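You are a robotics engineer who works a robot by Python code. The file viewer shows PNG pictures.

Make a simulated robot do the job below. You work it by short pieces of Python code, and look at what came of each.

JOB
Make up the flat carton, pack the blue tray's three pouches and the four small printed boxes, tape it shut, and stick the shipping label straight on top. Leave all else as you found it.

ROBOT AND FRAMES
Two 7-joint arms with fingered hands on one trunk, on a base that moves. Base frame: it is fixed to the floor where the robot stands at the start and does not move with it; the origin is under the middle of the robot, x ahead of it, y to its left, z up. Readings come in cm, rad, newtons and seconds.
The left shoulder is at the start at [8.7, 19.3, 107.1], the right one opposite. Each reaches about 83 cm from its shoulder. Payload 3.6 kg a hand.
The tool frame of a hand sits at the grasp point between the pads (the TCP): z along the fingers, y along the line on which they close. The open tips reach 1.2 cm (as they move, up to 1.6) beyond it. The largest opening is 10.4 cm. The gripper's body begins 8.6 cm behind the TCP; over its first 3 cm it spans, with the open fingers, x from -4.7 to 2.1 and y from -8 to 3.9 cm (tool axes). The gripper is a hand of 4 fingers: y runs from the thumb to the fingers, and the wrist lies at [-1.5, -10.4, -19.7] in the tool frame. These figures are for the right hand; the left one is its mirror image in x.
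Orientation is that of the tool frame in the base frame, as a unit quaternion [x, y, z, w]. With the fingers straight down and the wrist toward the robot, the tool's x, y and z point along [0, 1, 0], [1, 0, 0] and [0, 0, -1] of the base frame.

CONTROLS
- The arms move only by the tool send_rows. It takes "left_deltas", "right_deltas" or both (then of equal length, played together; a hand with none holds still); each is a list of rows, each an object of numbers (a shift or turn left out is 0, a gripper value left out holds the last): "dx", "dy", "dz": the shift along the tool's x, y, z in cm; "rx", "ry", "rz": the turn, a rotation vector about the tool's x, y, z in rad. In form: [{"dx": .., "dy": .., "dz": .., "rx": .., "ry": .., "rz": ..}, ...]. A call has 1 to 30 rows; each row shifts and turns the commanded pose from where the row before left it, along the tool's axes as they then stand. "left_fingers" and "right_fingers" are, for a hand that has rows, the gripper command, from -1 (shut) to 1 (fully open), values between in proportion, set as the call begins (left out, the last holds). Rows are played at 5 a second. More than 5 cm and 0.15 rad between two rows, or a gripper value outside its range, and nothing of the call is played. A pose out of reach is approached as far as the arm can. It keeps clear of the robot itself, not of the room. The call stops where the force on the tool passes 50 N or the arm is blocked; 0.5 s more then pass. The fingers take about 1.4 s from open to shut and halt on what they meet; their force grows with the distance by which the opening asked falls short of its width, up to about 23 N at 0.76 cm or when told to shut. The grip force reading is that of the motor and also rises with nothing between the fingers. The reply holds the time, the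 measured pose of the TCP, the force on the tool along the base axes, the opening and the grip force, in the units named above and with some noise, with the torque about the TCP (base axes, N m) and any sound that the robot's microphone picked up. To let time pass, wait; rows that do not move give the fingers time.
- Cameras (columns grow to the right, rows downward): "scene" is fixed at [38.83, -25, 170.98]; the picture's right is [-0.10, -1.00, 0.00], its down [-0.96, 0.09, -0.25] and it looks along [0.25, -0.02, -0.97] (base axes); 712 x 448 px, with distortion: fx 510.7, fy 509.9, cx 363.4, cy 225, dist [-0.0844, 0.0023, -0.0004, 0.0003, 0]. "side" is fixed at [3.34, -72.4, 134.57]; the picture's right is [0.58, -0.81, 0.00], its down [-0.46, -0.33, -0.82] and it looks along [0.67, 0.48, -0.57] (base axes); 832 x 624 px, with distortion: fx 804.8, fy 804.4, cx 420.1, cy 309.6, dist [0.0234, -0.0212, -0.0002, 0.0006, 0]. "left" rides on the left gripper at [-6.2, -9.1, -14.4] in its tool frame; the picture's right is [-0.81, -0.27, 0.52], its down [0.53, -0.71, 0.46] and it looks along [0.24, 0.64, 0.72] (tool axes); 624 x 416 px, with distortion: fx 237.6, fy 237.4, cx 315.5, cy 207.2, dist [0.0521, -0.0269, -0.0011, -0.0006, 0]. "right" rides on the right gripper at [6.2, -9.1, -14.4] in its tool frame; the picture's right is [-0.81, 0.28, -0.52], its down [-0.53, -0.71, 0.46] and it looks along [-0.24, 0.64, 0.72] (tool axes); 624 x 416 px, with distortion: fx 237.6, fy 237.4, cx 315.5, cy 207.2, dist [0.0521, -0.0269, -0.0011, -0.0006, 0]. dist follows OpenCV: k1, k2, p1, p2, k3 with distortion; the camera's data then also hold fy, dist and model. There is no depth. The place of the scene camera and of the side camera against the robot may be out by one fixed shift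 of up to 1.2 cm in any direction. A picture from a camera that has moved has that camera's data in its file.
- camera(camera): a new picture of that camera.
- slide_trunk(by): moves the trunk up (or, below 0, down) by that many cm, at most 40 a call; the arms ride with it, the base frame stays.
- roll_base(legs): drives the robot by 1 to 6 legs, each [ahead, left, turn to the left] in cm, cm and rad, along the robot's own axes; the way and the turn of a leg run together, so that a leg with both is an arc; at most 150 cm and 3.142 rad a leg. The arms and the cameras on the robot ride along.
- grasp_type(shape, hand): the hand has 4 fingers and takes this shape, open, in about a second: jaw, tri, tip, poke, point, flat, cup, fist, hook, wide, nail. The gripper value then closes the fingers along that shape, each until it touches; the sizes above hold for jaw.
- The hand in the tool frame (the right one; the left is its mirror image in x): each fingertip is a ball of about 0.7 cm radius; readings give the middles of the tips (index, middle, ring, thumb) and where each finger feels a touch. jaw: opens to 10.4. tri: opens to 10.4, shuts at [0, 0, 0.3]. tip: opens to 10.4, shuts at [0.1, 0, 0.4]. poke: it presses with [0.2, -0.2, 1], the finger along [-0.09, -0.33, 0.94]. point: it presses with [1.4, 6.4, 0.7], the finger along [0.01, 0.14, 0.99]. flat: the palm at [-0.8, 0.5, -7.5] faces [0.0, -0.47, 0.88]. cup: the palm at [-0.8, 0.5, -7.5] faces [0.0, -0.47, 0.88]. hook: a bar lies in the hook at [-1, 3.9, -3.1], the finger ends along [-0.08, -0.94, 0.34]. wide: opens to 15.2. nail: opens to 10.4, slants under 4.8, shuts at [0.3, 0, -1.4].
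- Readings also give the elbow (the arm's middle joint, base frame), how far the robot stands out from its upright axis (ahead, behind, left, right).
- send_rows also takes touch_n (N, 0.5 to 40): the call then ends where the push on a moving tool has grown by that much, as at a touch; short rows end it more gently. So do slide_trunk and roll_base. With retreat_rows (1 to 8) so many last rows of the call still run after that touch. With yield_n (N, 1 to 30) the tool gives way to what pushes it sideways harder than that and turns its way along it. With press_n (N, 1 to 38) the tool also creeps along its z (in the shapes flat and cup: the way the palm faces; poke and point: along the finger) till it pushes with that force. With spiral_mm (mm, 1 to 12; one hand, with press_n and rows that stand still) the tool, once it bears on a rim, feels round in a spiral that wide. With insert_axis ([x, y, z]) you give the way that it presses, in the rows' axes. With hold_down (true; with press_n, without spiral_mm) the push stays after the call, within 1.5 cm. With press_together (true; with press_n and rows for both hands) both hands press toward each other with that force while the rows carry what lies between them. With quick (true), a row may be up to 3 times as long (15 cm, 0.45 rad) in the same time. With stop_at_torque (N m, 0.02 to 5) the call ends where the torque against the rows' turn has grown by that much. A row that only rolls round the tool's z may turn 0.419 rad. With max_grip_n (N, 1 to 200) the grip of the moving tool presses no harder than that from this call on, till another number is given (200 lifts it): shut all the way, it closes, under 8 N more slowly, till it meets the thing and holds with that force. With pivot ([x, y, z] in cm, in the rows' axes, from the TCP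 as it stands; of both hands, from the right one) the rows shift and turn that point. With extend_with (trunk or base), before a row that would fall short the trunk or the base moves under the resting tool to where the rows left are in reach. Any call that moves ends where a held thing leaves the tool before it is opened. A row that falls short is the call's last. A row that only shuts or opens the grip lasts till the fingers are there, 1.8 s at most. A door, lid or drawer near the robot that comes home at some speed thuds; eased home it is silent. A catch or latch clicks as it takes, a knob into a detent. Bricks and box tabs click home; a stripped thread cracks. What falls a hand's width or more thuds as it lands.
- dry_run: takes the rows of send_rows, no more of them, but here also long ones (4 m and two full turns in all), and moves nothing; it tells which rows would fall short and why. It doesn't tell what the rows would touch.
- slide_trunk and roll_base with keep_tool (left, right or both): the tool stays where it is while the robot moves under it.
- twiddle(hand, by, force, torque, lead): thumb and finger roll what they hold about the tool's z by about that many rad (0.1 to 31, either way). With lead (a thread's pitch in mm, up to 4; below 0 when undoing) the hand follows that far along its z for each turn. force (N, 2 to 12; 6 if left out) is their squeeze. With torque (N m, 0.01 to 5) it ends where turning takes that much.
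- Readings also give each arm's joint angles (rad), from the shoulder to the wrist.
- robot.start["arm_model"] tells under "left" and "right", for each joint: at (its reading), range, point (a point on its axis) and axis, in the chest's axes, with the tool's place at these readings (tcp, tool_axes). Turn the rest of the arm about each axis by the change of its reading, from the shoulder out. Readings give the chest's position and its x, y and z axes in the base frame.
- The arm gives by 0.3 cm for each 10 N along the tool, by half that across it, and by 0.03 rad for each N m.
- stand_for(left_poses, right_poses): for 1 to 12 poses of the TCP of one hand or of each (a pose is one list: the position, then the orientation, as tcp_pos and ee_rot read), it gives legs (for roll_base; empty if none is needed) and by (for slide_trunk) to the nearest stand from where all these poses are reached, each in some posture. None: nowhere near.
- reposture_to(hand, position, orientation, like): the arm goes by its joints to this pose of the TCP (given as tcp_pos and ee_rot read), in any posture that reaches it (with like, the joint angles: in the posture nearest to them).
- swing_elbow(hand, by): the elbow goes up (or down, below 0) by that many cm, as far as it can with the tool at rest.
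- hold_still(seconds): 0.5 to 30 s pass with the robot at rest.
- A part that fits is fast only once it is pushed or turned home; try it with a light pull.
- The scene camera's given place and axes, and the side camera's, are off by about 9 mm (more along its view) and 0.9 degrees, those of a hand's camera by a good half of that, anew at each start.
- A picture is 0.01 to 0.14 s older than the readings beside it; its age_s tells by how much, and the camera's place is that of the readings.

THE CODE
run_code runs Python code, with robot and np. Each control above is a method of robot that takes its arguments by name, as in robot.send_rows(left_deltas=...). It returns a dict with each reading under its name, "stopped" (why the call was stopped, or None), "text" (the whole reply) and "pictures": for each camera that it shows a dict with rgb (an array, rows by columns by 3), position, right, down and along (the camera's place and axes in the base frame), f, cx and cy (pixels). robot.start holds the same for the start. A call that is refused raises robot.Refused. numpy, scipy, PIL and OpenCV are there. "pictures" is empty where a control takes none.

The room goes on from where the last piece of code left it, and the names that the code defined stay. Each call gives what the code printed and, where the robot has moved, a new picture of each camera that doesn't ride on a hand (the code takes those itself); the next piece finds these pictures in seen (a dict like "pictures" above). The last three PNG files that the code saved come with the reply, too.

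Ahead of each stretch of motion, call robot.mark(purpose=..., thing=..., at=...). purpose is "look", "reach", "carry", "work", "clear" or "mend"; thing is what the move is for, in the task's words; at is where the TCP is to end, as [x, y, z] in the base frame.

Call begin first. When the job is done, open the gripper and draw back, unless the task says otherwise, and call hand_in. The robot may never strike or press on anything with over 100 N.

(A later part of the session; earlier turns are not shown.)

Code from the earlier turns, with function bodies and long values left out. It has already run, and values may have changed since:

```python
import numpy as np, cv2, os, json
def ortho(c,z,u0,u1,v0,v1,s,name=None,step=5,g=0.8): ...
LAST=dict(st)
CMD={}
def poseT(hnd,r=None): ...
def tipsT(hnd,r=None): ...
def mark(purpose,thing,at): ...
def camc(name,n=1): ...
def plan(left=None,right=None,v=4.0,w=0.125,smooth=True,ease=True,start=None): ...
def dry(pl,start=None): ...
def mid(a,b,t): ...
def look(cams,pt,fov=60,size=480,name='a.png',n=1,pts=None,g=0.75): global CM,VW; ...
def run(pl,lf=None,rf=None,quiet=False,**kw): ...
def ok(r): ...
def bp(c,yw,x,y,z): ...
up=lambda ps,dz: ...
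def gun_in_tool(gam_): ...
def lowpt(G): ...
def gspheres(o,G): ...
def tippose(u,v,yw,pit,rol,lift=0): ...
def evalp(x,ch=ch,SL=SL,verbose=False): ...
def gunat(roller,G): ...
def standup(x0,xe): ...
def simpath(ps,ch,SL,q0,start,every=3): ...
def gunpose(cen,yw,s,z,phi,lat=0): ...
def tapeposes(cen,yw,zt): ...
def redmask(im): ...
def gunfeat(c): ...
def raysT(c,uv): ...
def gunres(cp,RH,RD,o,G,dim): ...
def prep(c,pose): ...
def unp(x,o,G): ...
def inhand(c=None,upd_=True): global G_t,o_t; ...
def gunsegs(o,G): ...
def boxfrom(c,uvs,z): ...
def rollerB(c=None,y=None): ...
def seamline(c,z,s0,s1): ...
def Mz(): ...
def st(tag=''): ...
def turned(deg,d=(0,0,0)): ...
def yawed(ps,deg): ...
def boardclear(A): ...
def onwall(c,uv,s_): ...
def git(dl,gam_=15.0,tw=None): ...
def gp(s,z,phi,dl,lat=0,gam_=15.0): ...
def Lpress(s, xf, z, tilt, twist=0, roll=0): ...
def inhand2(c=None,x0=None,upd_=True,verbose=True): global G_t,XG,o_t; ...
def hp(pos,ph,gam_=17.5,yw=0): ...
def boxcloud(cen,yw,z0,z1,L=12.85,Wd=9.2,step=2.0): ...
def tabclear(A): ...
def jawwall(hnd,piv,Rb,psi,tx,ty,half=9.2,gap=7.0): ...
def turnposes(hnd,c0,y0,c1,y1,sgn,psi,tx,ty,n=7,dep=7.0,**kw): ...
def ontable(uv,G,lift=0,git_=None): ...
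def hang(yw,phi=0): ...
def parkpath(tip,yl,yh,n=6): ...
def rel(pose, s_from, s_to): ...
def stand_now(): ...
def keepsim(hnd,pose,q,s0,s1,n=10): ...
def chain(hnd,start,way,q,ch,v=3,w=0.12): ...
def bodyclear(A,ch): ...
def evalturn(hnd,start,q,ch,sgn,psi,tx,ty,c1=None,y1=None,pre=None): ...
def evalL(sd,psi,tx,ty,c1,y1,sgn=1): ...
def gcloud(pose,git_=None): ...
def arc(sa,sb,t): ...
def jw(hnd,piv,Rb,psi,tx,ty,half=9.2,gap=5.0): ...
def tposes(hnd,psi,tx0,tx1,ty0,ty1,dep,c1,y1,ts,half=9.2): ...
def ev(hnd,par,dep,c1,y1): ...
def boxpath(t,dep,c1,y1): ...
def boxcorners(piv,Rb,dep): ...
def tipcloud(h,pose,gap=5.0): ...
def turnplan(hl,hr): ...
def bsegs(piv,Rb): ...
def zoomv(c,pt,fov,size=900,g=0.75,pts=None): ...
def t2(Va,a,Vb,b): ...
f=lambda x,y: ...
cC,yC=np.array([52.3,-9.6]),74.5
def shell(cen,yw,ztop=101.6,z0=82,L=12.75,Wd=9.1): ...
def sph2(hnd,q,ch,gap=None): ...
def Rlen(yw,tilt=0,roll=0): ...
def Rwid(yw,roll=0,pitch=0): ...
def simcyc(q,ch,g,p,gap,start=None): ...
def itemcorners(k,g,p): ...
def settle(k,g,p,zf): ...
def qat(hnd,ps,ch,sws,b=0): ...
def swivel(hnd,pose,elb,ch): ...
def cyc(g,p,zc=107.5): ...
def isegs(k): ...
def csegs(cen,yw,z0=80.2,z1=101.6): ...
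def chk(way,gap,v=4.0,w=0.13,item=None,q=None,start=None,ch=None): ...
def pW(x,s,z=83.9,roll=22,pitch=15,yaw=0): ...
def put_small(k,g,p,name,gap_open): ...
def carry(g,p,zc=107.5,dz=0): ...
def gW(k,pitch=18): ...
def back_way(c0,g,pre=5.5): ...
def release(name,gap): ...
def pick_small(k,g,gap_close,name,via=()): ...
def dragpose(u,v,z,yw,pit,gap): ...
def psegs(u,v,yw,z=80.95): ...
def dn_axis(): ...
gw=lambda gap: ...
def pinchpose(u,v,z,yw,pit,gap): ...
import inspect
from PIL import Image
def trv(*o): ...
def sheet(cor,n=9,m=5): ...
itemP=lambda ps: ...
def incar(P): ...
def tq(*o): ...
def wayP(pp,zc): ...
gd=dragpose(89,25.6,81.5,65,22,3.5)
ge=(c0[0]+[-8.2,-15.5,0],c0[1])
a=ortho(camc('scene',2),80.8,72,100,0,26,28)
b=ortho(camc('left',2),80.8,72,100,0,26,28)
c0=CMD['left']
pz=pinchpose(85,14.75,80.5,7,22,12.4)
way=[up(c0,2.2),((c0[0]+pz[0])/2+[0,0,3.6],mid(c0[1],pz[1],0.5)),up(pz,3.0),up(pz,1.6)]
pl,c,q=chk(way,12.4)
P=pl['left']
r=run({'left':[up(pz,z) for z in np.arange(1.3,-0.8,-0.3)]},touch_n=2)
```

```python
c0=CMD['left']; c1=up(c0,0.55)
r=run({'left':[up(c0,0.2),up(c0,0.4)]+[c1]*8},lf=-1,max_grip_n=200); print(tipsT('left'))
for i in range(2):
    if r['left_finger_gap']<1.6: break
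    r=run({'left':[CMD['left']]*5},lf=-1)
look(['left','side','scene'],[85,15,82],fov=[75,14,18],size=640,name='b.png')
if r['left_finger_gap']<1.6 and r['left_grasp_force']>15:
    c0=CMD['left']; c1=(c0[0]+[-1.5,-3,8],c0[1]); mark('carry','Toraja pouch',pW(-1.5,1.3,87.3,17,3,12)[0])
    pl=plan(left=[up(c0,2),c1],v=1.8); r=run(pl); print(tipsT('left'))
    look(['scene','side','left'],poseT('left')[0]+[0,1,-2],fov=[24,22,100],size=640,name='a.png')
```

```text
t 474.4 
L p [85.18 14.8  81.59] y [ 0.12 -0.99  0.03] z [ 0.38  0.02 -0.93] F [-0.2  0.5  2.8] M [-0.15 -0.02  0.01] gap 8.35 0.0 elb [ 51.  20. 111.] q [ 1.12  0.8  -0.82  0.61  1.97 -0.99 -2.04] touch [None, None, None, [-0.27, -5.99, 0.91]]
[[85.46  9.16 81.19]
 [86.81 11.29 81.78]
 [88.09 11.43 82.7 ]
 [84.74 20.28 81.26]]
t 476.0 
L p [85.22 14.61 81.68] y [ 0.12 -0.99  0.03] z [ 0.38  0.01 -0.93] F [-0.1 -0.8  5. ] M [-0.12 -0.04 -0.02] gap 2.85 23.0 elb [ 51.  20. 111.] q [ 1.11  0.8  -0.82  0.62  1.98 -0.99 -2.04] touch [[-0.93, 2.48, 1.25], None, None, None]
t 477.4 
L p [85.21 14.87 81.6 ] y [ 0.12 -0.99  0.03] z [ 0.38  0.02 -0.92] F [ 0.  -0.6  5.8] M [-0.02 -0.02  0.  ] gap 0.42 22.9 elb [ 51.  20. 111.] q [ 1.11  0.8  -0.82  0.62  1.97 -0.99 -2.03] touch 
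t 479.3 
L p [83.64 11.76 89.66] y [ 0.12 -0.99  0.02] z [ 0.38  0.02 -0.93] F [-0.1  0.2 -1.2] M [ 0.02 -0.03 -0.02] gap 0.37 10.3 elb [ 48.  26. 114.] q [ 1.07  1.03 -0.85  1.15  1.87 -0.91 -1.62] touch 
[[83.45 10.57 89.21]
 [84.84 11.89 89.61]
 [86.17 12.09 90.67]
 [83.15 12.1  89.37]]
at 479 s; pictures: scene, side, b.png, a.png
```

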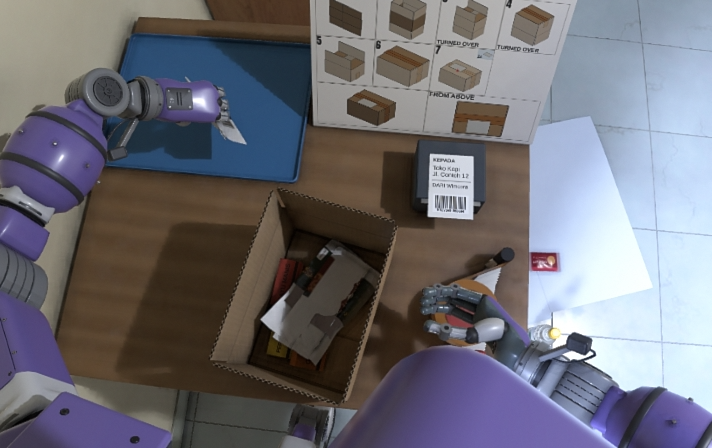

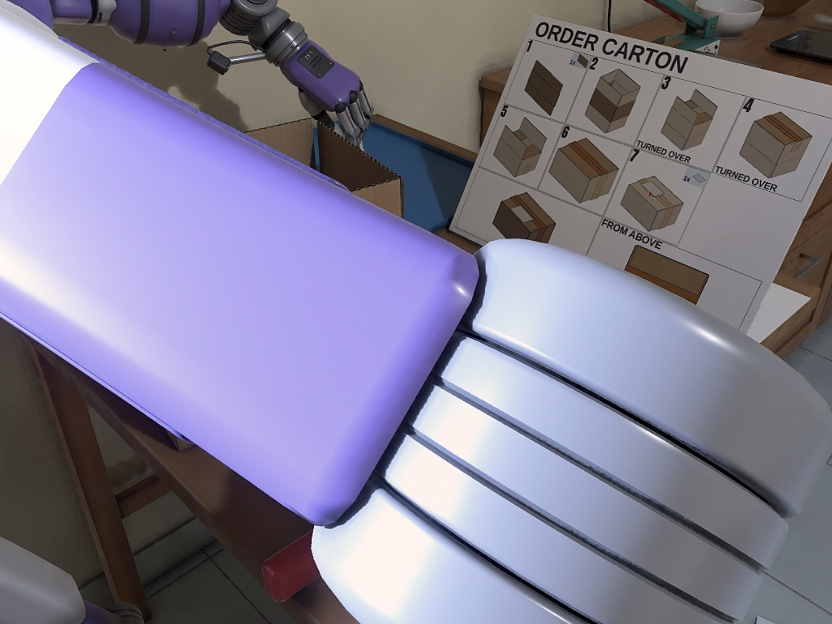

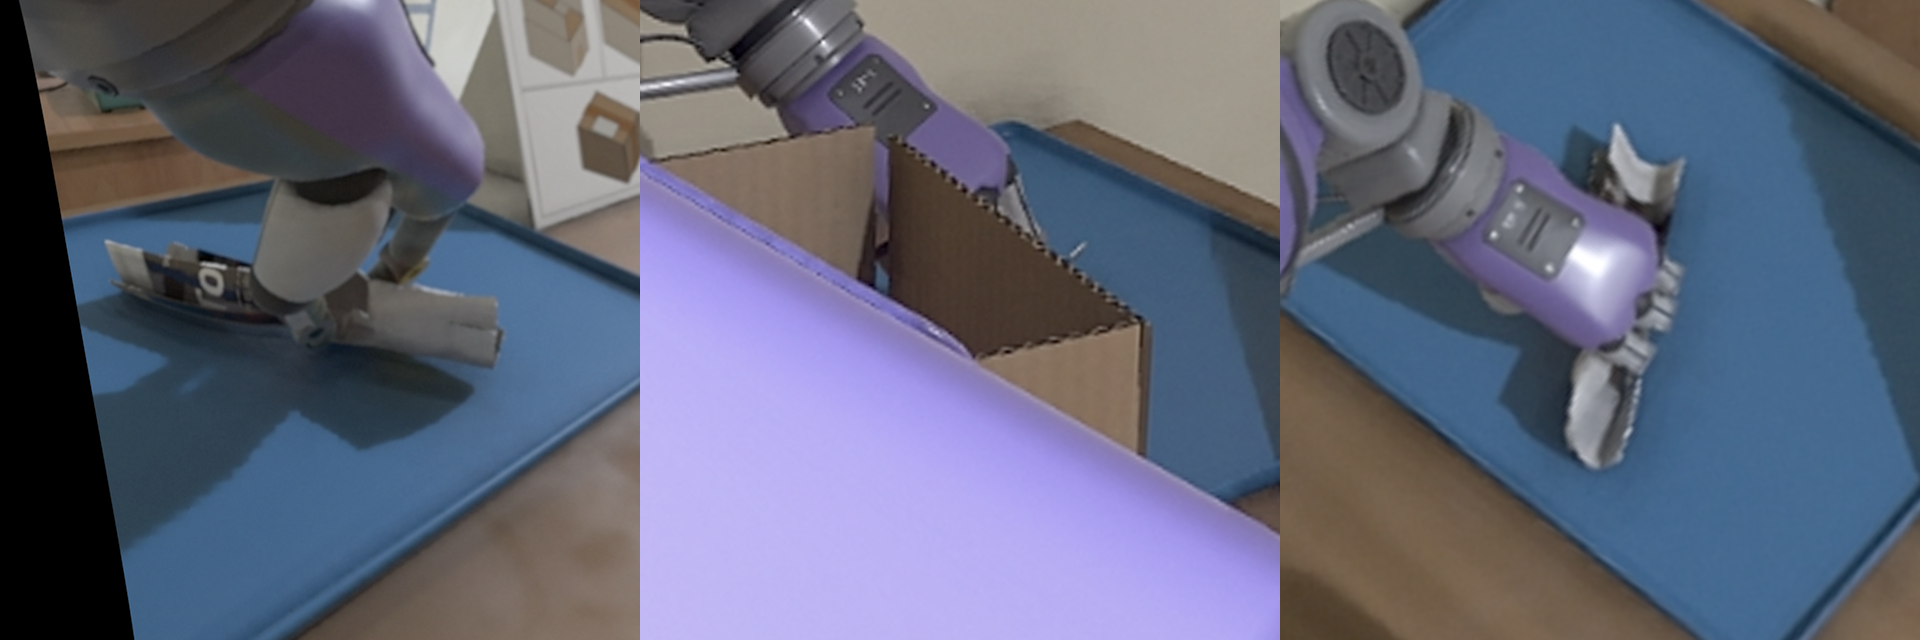

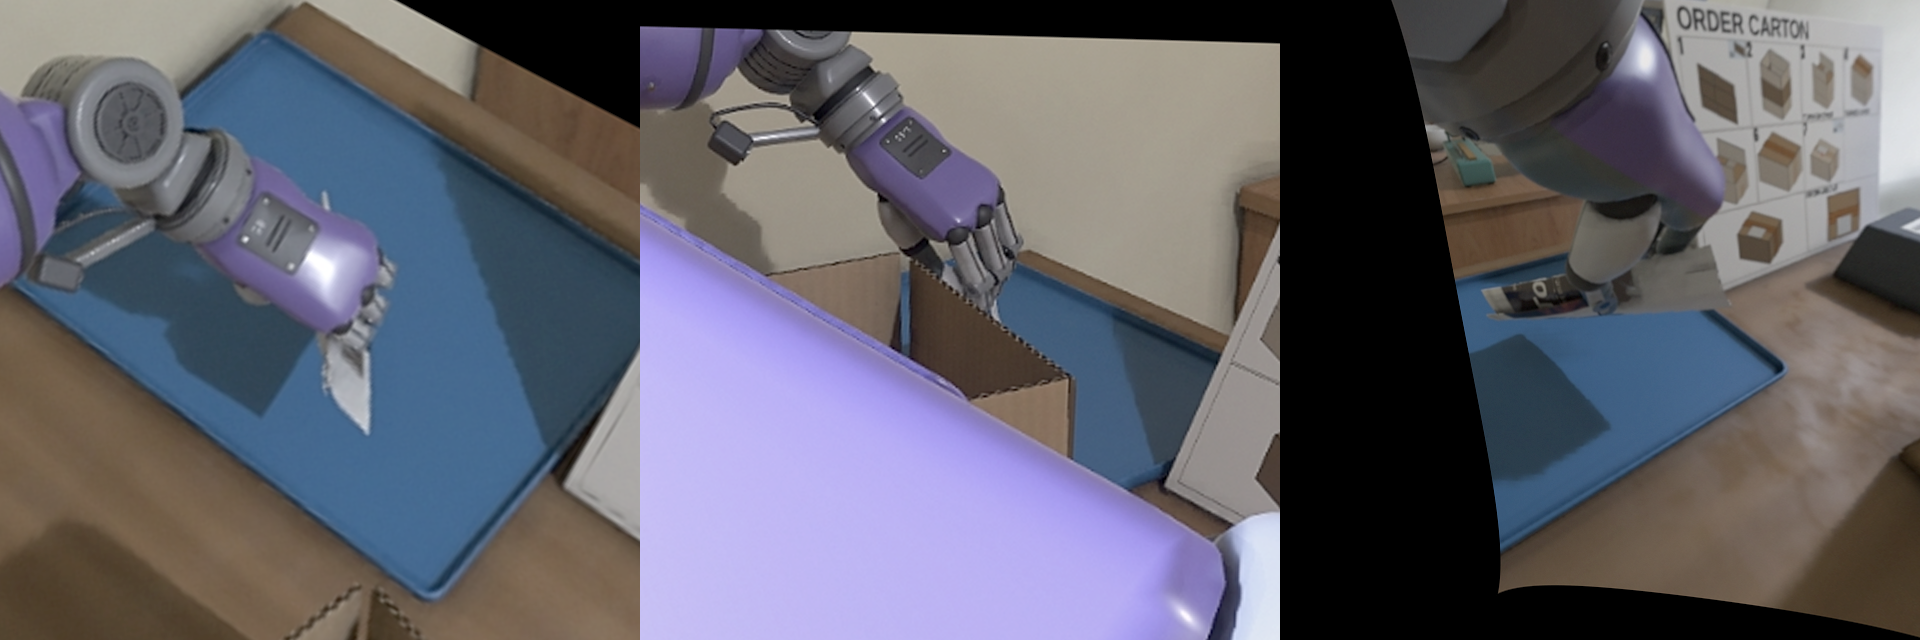

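```python
p0,R0=poseT('left')
for a,b in (((367,432),(432,247)),((367,432),(450,303)),((325,192),(203,291)),((325,192),(208,316)),((330,395),(450,303)),((330,395),(432,247))): print(a,b,trv((0,a),(2,b)))
```

```text
(367, 432) (432, 247) (array([79.4,  5.3, 91.7]), array([2.11, 2.11]))
(367, 432) (450, 303) (array([78.7,  5.2, 89.2]), array([0.34, 0.34]))
(325, 192) (203, 291) (array([92.4, 19.1, 86.9]), array([0.12, 0.12]))
(325, 192) (208, 316) (array([93.7, 19.9, 83.8]), array([0.56, 0.56]))
(330, 395) (450, 303) (array([77.9,  7.6, 91.3]), array([0.15, 0.15]))
(330, 395) (432, 247) (array([78.6,  7.6, 93.3]), array([1.35, 1.35]))
at 479 s; pictures: none, as the robot has not moved
```

```python
A_=np.array([[92.4,19.1,86.9],[93.5,19.8,84],[78.5,5.5,93.5],[78.3,6.3,89.2]]); M_=np.array([p0+[0,0,1.5],p0+[0,0,-2]])
PLw=np.vstack([np.linspace(M_[0],A_[0],5),np.linspace(M_[1],A_[1],5),np.linspace(M_[0],A_[2],5),np.linspace(M_[1],A_[3],5)]); PL=(PLw-p0)@R0
pp=pW(-1.2,1.5,88.5,19,6,-24); print(incar(pp[0]+(A_-p0)@R0@pp[1].T).round(1).tolist())
way=wayP(pp,114.5); way[0]=(p0+[-1.5,-3.5,6],way[0][1]); pl,c,q=chk(way,1,v=3.4,item=itemP); assert c>0.8
r=dry(pl); assert 'every row is in reach' in r['text']
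pl,c,q=chk(way[:4],1,v=3.4,item=itemP)
mark('carry','Toraja pouch',pp[0]); r=run(pl)
look(['scene','left','right'],poseT('left')[0]+[0,0,-4],fov=[40,100,90],size=640,name='a.png')
```

```text
[[2.4, -9.3, 85.7], [3.7, -10.3, 82.9], [-5.8, 8.6, 91.6], [-3.3, 8.9, 88.0]]
25 rows err 0.0 m 0.07 j4 | arm 3.0 hand 1.4 item 2.2 wall 4.5 board 21.1 | elb [ 51.  22. 112.] [ 1.19  0.87 -1.39  2.29  1.12 -1.28 -0.72]
every row is in reach
18 rows err 0.0 m 0.18 j4 | arm 17.2 hand 8.1 item 5.2 wall 4.5 board 20.9 | elb [ 57.  19. 123.] [ 1.72  0.8  -1.03  2.34  1.85 -1.63 -0.51]
t 483.5 
L p [ 51.91 -10.83 112.78] y [-0.6  -0.73 -0.32] z [ 0.28  0.18 -0.94] F [-0.1 -0.6 -0.1] M [-0.04 -0.03  0.  ] gap 0.3 10.0 elb [ 57.  18. 123.] q [ 1.73  0.8  -1.01  2.34  1.86 -1.64 -0.5 ] touch
at 484 s; pictures: scene, side, a.png
```

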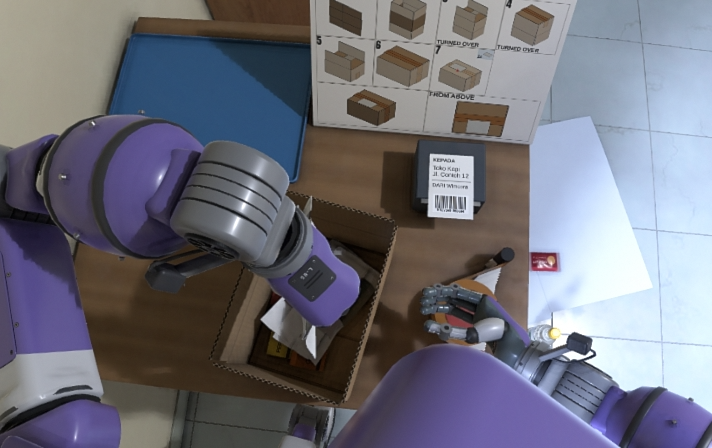

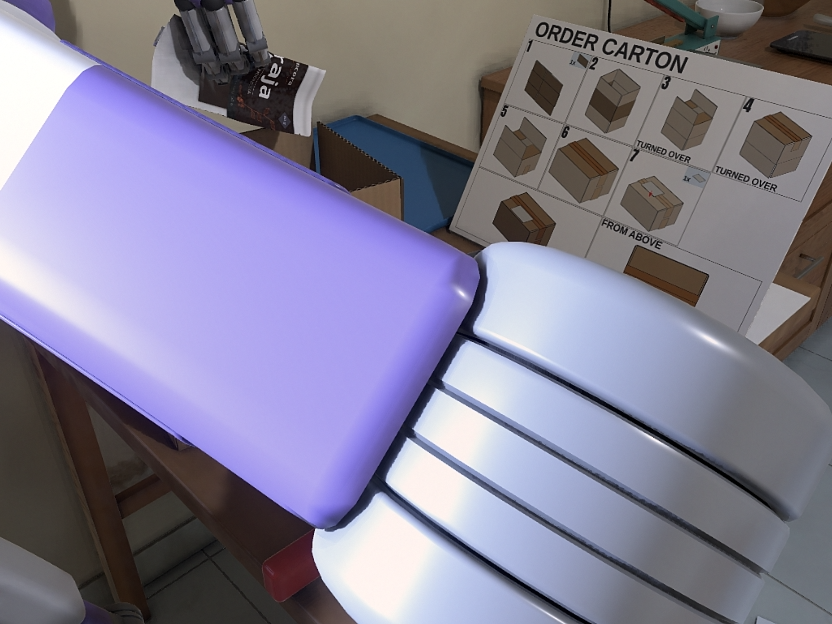

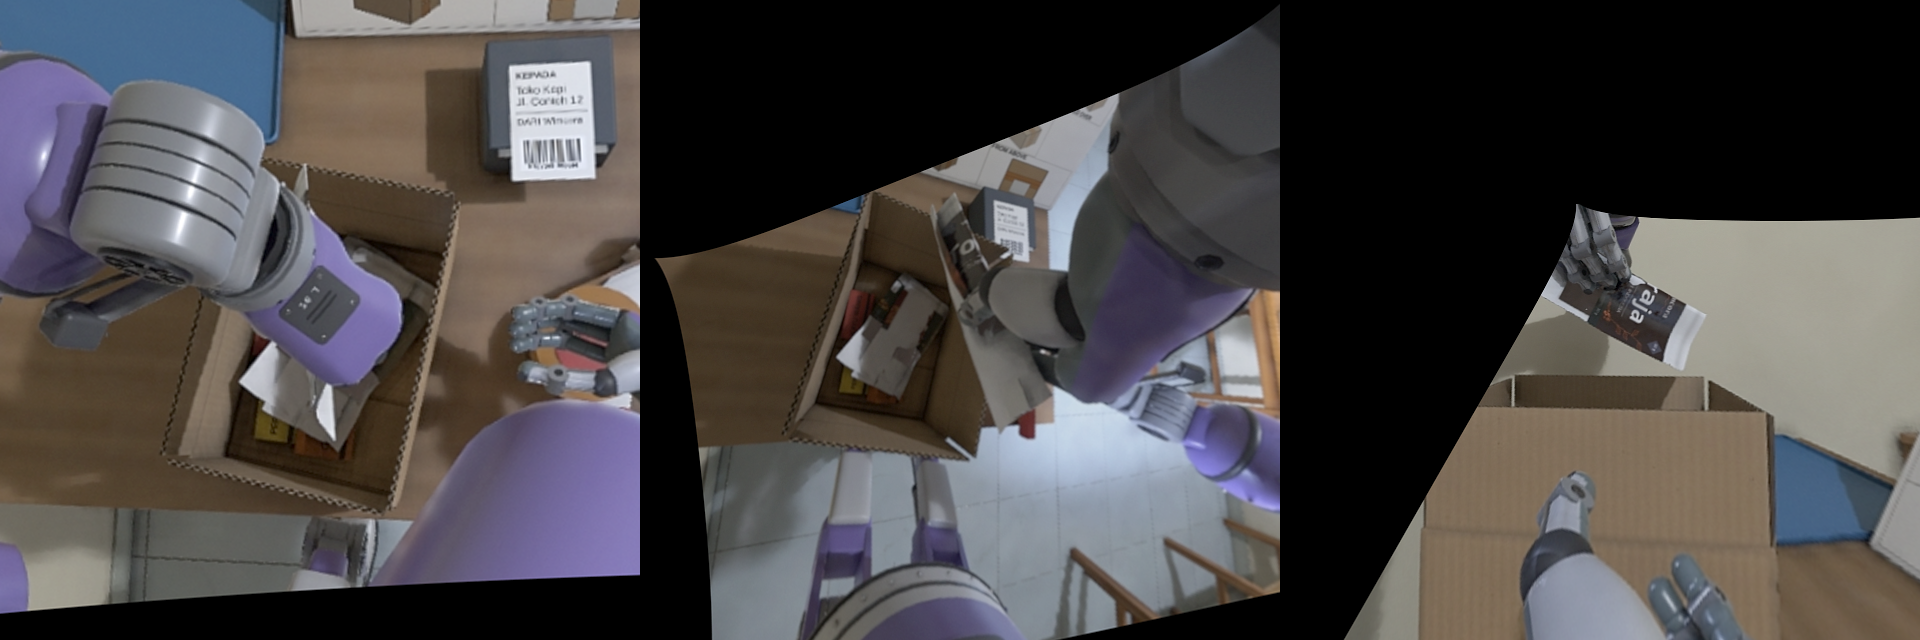

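```python
sd=camc('side')
print('far top',tq((VW[2],(426,316)),(sd,(325,70))),'far low',tq((VW[2],(403,369)),(sd,(307,135))))
print('near',tq((VW[0],(334,444)),(VW[1],(408,395))),tq((VW[0],(334,444)),(VW[1],(368,430))), tq((VW[0],(334,444)),(sd,(160,27))))
print(incar(poseT('left')[0]))
```

```text
far top (array([[  2.7, -10.5, 109.2]]), array([0.12, 0.12])) far low (array([[  1.9,  -7.9, 103.6]]), array([0.32, 0.32]))
near (array([[ -5.2,   6.2, 116.6]]), array([1.68, 1.68])) (array([[ -5. ,   7.6, 113.1]]), array([0.39, 0.39])) (array([[ -5.6,   7.1, 117.5]]), array([0.79, 0.79]))
[[ -1.29   0.05 112.78]]
at 486 s; pictures: none, as the robot has not moved
```

```python
way=[pW(1.2,1.0,103,19,6,-24),pW(2.0,1.0,93.5,19,6,-24),pW(0.3,1.6,90,19,6,-24),pW(-1.2,2.0,87.8,19,6,-24)]
pl,c,q=chk(way,4.5,v=3.2,item=itemP); assert c>0.2
mark('carry','Toraja pouch',way[-1][0]); r=ok(run(pl)); c0=CMD['left']; mark('clear','Toraja pouch',up(c0,6)[0])
r=run({'left':[c0]*3+[up(c0,0.8),up(c0,3),up(c0,6)]},lf=gw(4.5))
look(['scene','left'],bp(cC,yC,0,0,84),fov=[30,80],size=700,name='a.png')
```

```text
10 rows err 0.0 m 0.06 j4 | arm 2.3 hand 1.4 item 1.9 wall 6.8 board 33.3 | elb [ 51.  22. 111.] [ 1.15  0.87 -1.37  2.31  1.09 -1.29 -0.71]
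t 488.5 
L p [ 49.97 -10.12  88.14] y [-0.61 -0.73 -0.32] z [ 0.29  0.18 -0.94] F [1.  0.5 3.2] M [ 0.05 -0.06  0.02] gap 0.28 13.6 elb [ 50.  22. 111.] q [ 1.15  0.87 -1.36  2.3   1.1  -1.3  -0.72] touch 
t 491.0 
L p [ 49.97 -10.19  94.08] y [-0.61 -0.73 -0.32] z [ 0.29  0.18 -0.94] F [-0.5  0.1 -0.1] M [-0.05  0.01  0.  ] gap 4.56 0.0 elb [ 52.  22. 113.] q [ 1.25  0.88 -1.27  2.4   1.26 -1.4  -0.65] touch
at 491 s; pictures: scene, side, a.png
```

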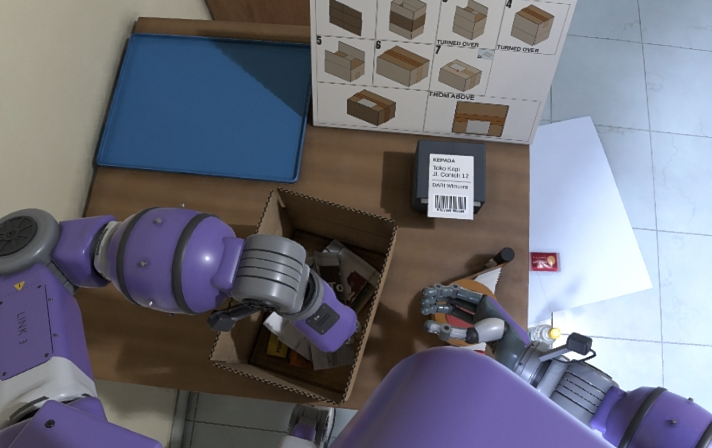

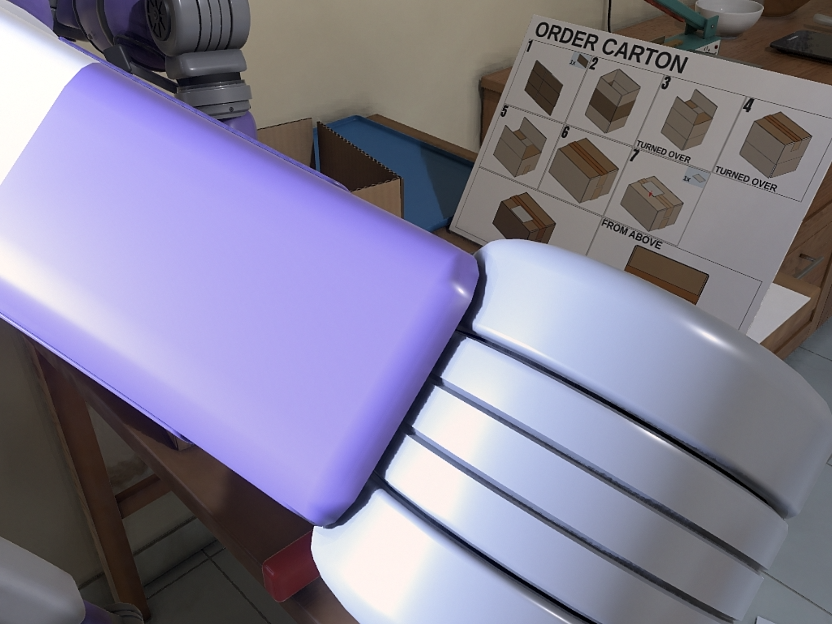

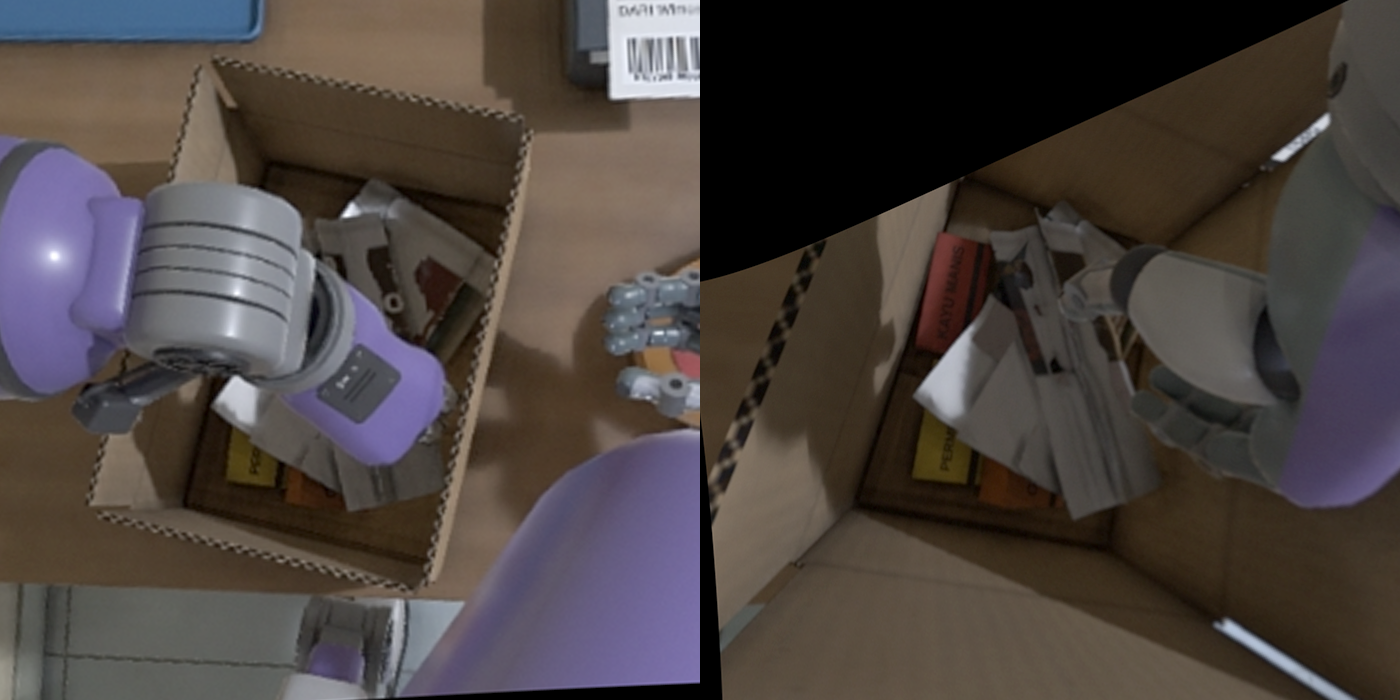

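```python
print(tq((VW[0],(348,510)),(VW[1],(375,518))),tq((VW[0],(441,490)),(VW[1],(460,487))),tq((VW[0],(318,220)),(VW[1],(290,233))),tq((VW[0],(212,402)),(VW[1],(214,396))),tq((VW[0],(375,180)),(VW[1],(362,201))))
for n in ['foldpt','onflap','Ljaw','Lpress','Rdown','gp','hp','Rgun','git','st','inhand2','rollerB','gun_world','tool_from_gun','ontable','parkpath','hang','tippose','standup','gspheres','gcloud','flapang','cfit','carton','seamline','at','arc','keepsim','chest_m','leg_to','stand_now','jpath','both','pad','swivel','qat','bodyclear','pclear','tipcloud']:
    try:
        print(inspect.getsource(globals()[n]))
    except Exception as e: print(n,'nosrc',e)
```

```text
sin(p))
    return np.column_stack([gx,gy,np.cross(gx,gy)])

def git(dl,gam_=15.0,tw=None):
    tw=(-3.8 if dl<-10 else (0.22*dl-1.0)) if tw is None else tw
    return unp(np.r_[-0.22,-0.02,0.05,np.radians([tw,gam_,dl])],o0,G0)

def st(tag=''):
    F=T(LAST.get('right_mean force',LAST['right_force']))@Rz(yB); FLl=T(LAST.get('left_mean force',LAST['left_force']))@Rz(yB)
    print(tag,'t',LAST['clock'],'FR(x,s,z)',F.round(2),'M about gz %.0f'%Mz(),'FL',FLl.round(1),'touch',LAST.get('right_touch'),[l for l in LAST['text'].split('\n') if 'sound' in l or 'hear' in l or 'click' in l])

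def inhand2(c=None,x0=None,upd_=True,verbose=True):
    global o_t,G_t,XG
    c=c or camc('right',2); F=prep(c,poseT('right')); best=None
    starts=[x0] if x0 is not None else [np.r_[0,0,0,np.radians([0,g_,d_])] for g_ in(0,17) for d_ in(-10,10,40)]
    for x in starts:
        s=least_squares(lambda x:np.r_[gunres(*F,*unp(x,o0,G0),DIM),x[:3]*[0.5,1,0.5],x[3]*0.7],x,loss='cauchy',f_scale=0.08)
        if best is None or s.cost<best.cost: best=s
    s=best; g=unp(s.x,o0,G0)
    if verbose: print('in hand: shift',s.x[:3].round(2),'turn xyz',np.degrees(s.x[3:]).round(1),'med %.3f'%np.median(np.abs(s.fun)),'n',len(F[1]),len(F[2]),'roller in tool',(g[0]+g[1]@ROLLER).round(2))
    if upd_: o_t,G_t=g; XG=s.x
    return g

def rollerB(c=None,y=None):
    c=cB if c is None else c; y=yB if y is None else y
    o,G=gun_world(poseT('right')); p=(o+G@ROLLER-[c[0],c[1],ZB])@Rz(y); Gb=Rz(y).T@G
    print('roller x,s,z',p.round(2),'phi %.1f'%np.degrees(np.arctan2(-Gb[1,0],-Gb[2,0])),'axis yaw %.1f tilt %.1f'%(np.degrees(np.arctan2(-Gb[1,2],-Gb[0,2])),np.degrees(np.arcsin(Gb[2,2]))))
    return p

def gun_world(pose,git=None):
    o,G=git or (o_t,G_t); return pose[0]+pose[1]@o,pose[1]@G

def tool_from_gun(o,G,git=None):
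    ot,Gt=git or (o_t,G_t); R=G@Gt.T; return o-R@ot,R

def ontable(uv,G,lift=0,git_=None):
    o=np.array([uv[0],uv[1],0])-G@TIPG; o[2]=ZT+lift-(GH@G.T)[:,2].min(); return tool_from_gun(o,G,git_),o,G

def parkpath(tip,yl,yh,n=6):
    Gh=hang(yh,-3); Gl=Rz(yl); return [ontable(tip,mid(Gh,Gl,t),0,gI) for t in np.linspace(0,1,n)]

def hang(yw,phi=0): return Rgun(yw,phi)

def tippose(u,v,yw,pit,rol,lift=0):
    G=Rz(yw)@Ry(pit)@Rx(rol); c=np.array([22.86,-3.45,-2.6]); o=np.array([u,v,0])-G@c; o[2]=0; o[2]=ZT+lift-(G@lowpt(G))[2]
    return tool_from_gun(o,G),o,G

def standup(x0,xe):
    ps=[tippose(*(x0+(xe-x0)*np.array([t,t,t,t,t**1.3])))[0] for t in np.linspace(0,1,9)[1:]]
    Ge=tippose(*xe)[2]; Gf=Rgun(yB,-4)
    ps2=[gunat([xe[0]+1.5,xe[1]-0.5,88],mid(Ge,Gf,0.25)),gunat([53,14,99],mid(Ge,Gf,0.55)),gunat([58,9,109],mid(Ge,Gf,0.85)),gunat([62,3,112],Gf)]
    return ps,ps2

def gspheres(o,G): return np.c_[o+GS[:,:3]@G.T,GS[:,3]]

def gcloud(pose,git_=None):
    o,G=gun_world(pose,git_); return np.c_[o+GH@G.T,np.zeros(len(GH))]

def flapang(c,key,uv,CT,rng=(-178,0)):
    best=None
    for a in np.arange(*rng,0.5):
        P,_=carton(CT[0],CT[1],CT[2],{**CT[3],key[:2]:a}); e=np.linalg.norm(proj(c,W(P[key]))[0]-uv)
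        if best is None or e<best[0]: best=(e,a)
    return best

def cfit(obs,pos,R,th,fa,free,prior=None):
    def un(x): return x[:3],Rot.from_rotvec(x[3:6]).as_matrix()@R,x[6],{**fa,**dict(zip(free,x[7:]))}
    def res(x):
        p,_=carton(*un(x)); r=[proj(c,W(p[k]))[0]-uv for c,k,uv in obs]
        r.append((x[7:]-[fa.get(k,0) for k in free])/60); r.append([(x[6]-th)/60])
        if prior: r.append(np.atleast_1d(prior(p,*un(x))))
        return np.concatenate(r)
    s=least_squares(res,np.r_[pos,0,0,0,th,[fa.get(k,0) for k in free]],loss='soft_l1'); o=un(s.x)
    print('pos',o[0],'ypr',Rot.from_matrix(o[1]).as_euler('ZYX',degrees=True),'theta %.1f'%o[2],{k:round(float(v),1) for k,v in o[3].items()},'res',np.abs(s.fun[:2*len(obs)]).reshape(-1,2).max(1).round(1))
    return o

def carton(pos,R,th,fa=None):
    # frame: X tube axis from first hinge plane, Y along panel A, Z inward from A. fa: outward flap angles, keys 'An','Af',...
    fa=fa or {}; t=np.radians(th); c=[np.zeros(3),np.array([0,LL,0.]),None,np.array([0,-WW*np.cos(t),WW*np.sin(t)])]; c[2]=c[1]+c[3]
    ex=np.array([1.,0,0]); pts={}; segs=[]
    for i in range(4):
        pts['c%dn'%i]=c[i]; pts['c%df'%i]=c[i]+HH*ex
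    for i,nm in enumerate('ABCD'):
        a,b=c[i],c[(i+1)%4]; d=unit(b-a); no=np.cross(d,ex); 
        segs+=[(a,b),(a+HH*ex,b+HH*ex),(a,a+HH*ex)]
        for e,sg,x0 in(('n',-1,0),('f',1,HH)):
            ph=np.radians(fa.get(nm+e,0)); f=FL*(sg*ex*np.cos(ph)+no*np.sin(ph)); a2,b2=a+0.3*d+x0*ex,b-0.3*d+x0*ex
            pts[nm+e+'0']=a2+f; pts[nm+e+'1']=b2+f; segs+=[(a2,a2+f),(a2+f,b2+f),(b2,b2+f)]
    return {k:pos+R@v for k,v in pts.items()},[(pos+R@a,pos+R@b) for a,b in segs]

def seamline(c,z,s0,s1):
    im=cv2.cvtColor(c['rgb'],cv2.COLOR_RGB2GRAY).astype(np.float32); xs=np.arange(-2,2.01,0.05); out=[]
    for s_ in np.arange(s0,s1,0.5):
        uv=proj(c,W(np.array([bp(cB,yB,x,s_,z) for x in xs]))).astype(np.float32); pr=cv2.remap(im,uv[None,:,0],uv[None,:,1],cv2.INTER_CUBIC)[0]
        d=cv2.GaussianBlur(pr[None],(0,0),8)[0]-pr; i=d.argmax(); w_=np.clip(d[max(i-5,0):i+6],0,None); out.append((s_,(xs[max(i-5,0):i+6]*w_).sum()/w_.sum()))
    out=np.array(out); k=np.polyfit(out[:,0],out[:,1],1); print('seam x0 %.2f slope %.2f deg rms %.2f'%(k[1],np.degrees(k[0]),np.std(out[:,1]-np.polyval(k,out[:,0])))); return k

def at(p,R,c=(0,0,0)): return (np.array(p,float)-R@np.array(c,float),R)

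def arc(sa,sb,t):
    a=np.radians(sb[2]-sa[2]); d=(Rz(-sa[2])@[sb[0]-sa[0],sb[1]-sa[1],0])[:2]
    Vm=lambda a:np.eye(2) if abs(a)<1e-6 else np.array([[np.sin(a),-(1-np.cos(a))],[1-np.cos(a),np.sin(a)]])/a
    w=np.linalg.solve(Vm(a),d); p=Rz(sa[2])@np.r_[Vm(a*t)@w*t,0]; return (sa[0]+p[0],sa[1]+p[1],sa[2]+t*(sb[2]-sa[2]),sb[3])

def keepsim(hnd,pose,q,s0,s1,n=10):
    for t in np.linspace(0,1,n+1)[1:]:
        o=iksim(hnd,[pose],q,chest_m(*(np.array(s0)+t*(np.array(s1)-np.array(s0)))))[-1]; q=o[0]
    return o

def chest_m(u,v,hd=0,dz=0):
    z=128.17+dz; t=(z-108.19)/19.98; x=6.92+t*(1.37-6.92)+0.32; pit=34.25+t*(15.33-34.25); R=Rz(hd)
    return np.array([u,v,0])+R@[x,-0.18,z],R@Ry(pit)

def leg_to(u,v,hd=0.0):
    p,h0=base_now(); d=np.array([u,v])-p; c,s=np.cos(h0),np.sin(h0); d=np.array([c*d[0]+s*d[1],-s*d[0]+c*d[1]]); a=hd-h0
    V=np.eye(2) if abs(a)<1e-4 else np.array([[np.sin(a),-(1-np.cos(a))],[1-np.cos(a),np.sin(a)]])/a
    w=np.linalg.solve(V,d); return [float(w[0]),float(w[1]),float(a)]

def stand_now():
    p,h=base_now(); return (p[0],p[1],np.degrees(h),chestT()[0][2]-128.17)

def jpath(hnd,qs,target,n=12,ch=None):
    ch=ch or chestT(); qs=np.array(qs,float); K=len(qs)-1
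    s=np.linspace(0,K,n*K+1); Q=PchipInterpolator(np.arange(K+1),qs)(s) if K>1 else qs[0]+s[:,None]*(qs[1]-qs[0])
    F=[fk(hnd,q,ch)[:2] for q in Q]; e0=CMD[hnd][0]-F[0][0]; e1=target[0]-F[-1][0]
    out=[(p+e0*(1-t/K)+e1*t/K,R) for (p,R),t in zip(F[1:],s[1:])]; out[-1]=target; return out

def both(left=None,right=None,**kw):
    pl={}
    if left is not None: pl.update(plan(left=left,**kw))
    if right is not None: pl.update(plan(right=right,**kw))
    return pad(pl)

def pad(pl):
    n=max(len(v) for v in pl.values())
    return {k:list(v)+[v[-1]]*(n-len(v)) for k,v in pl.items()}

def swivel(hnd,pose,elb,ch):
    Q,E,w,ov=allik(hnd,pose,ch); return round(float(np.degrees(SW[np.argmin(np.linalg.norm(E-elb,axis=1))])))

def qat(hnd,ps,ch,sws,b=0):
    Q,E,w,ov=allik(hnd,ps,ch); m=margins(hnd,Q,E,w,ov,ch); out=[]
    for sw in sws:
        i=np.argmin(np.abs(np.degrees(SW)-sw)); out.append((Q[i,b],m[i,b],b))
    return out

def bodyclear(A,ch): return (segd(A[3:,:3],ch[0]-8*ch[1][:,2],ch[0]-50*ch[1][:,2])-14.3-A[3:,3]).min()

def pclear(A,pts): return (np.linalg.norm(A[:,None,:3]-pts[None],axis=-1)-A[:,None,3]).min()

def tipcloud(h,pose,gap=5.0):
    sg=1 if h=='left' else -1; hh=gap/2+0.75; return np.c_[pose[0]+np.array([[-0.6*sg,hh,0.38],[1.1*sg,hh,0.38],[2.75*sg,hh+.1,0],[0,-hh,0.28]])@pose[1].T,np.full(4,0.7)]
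at 491 s; pictures: none, as the robot has not moved
```

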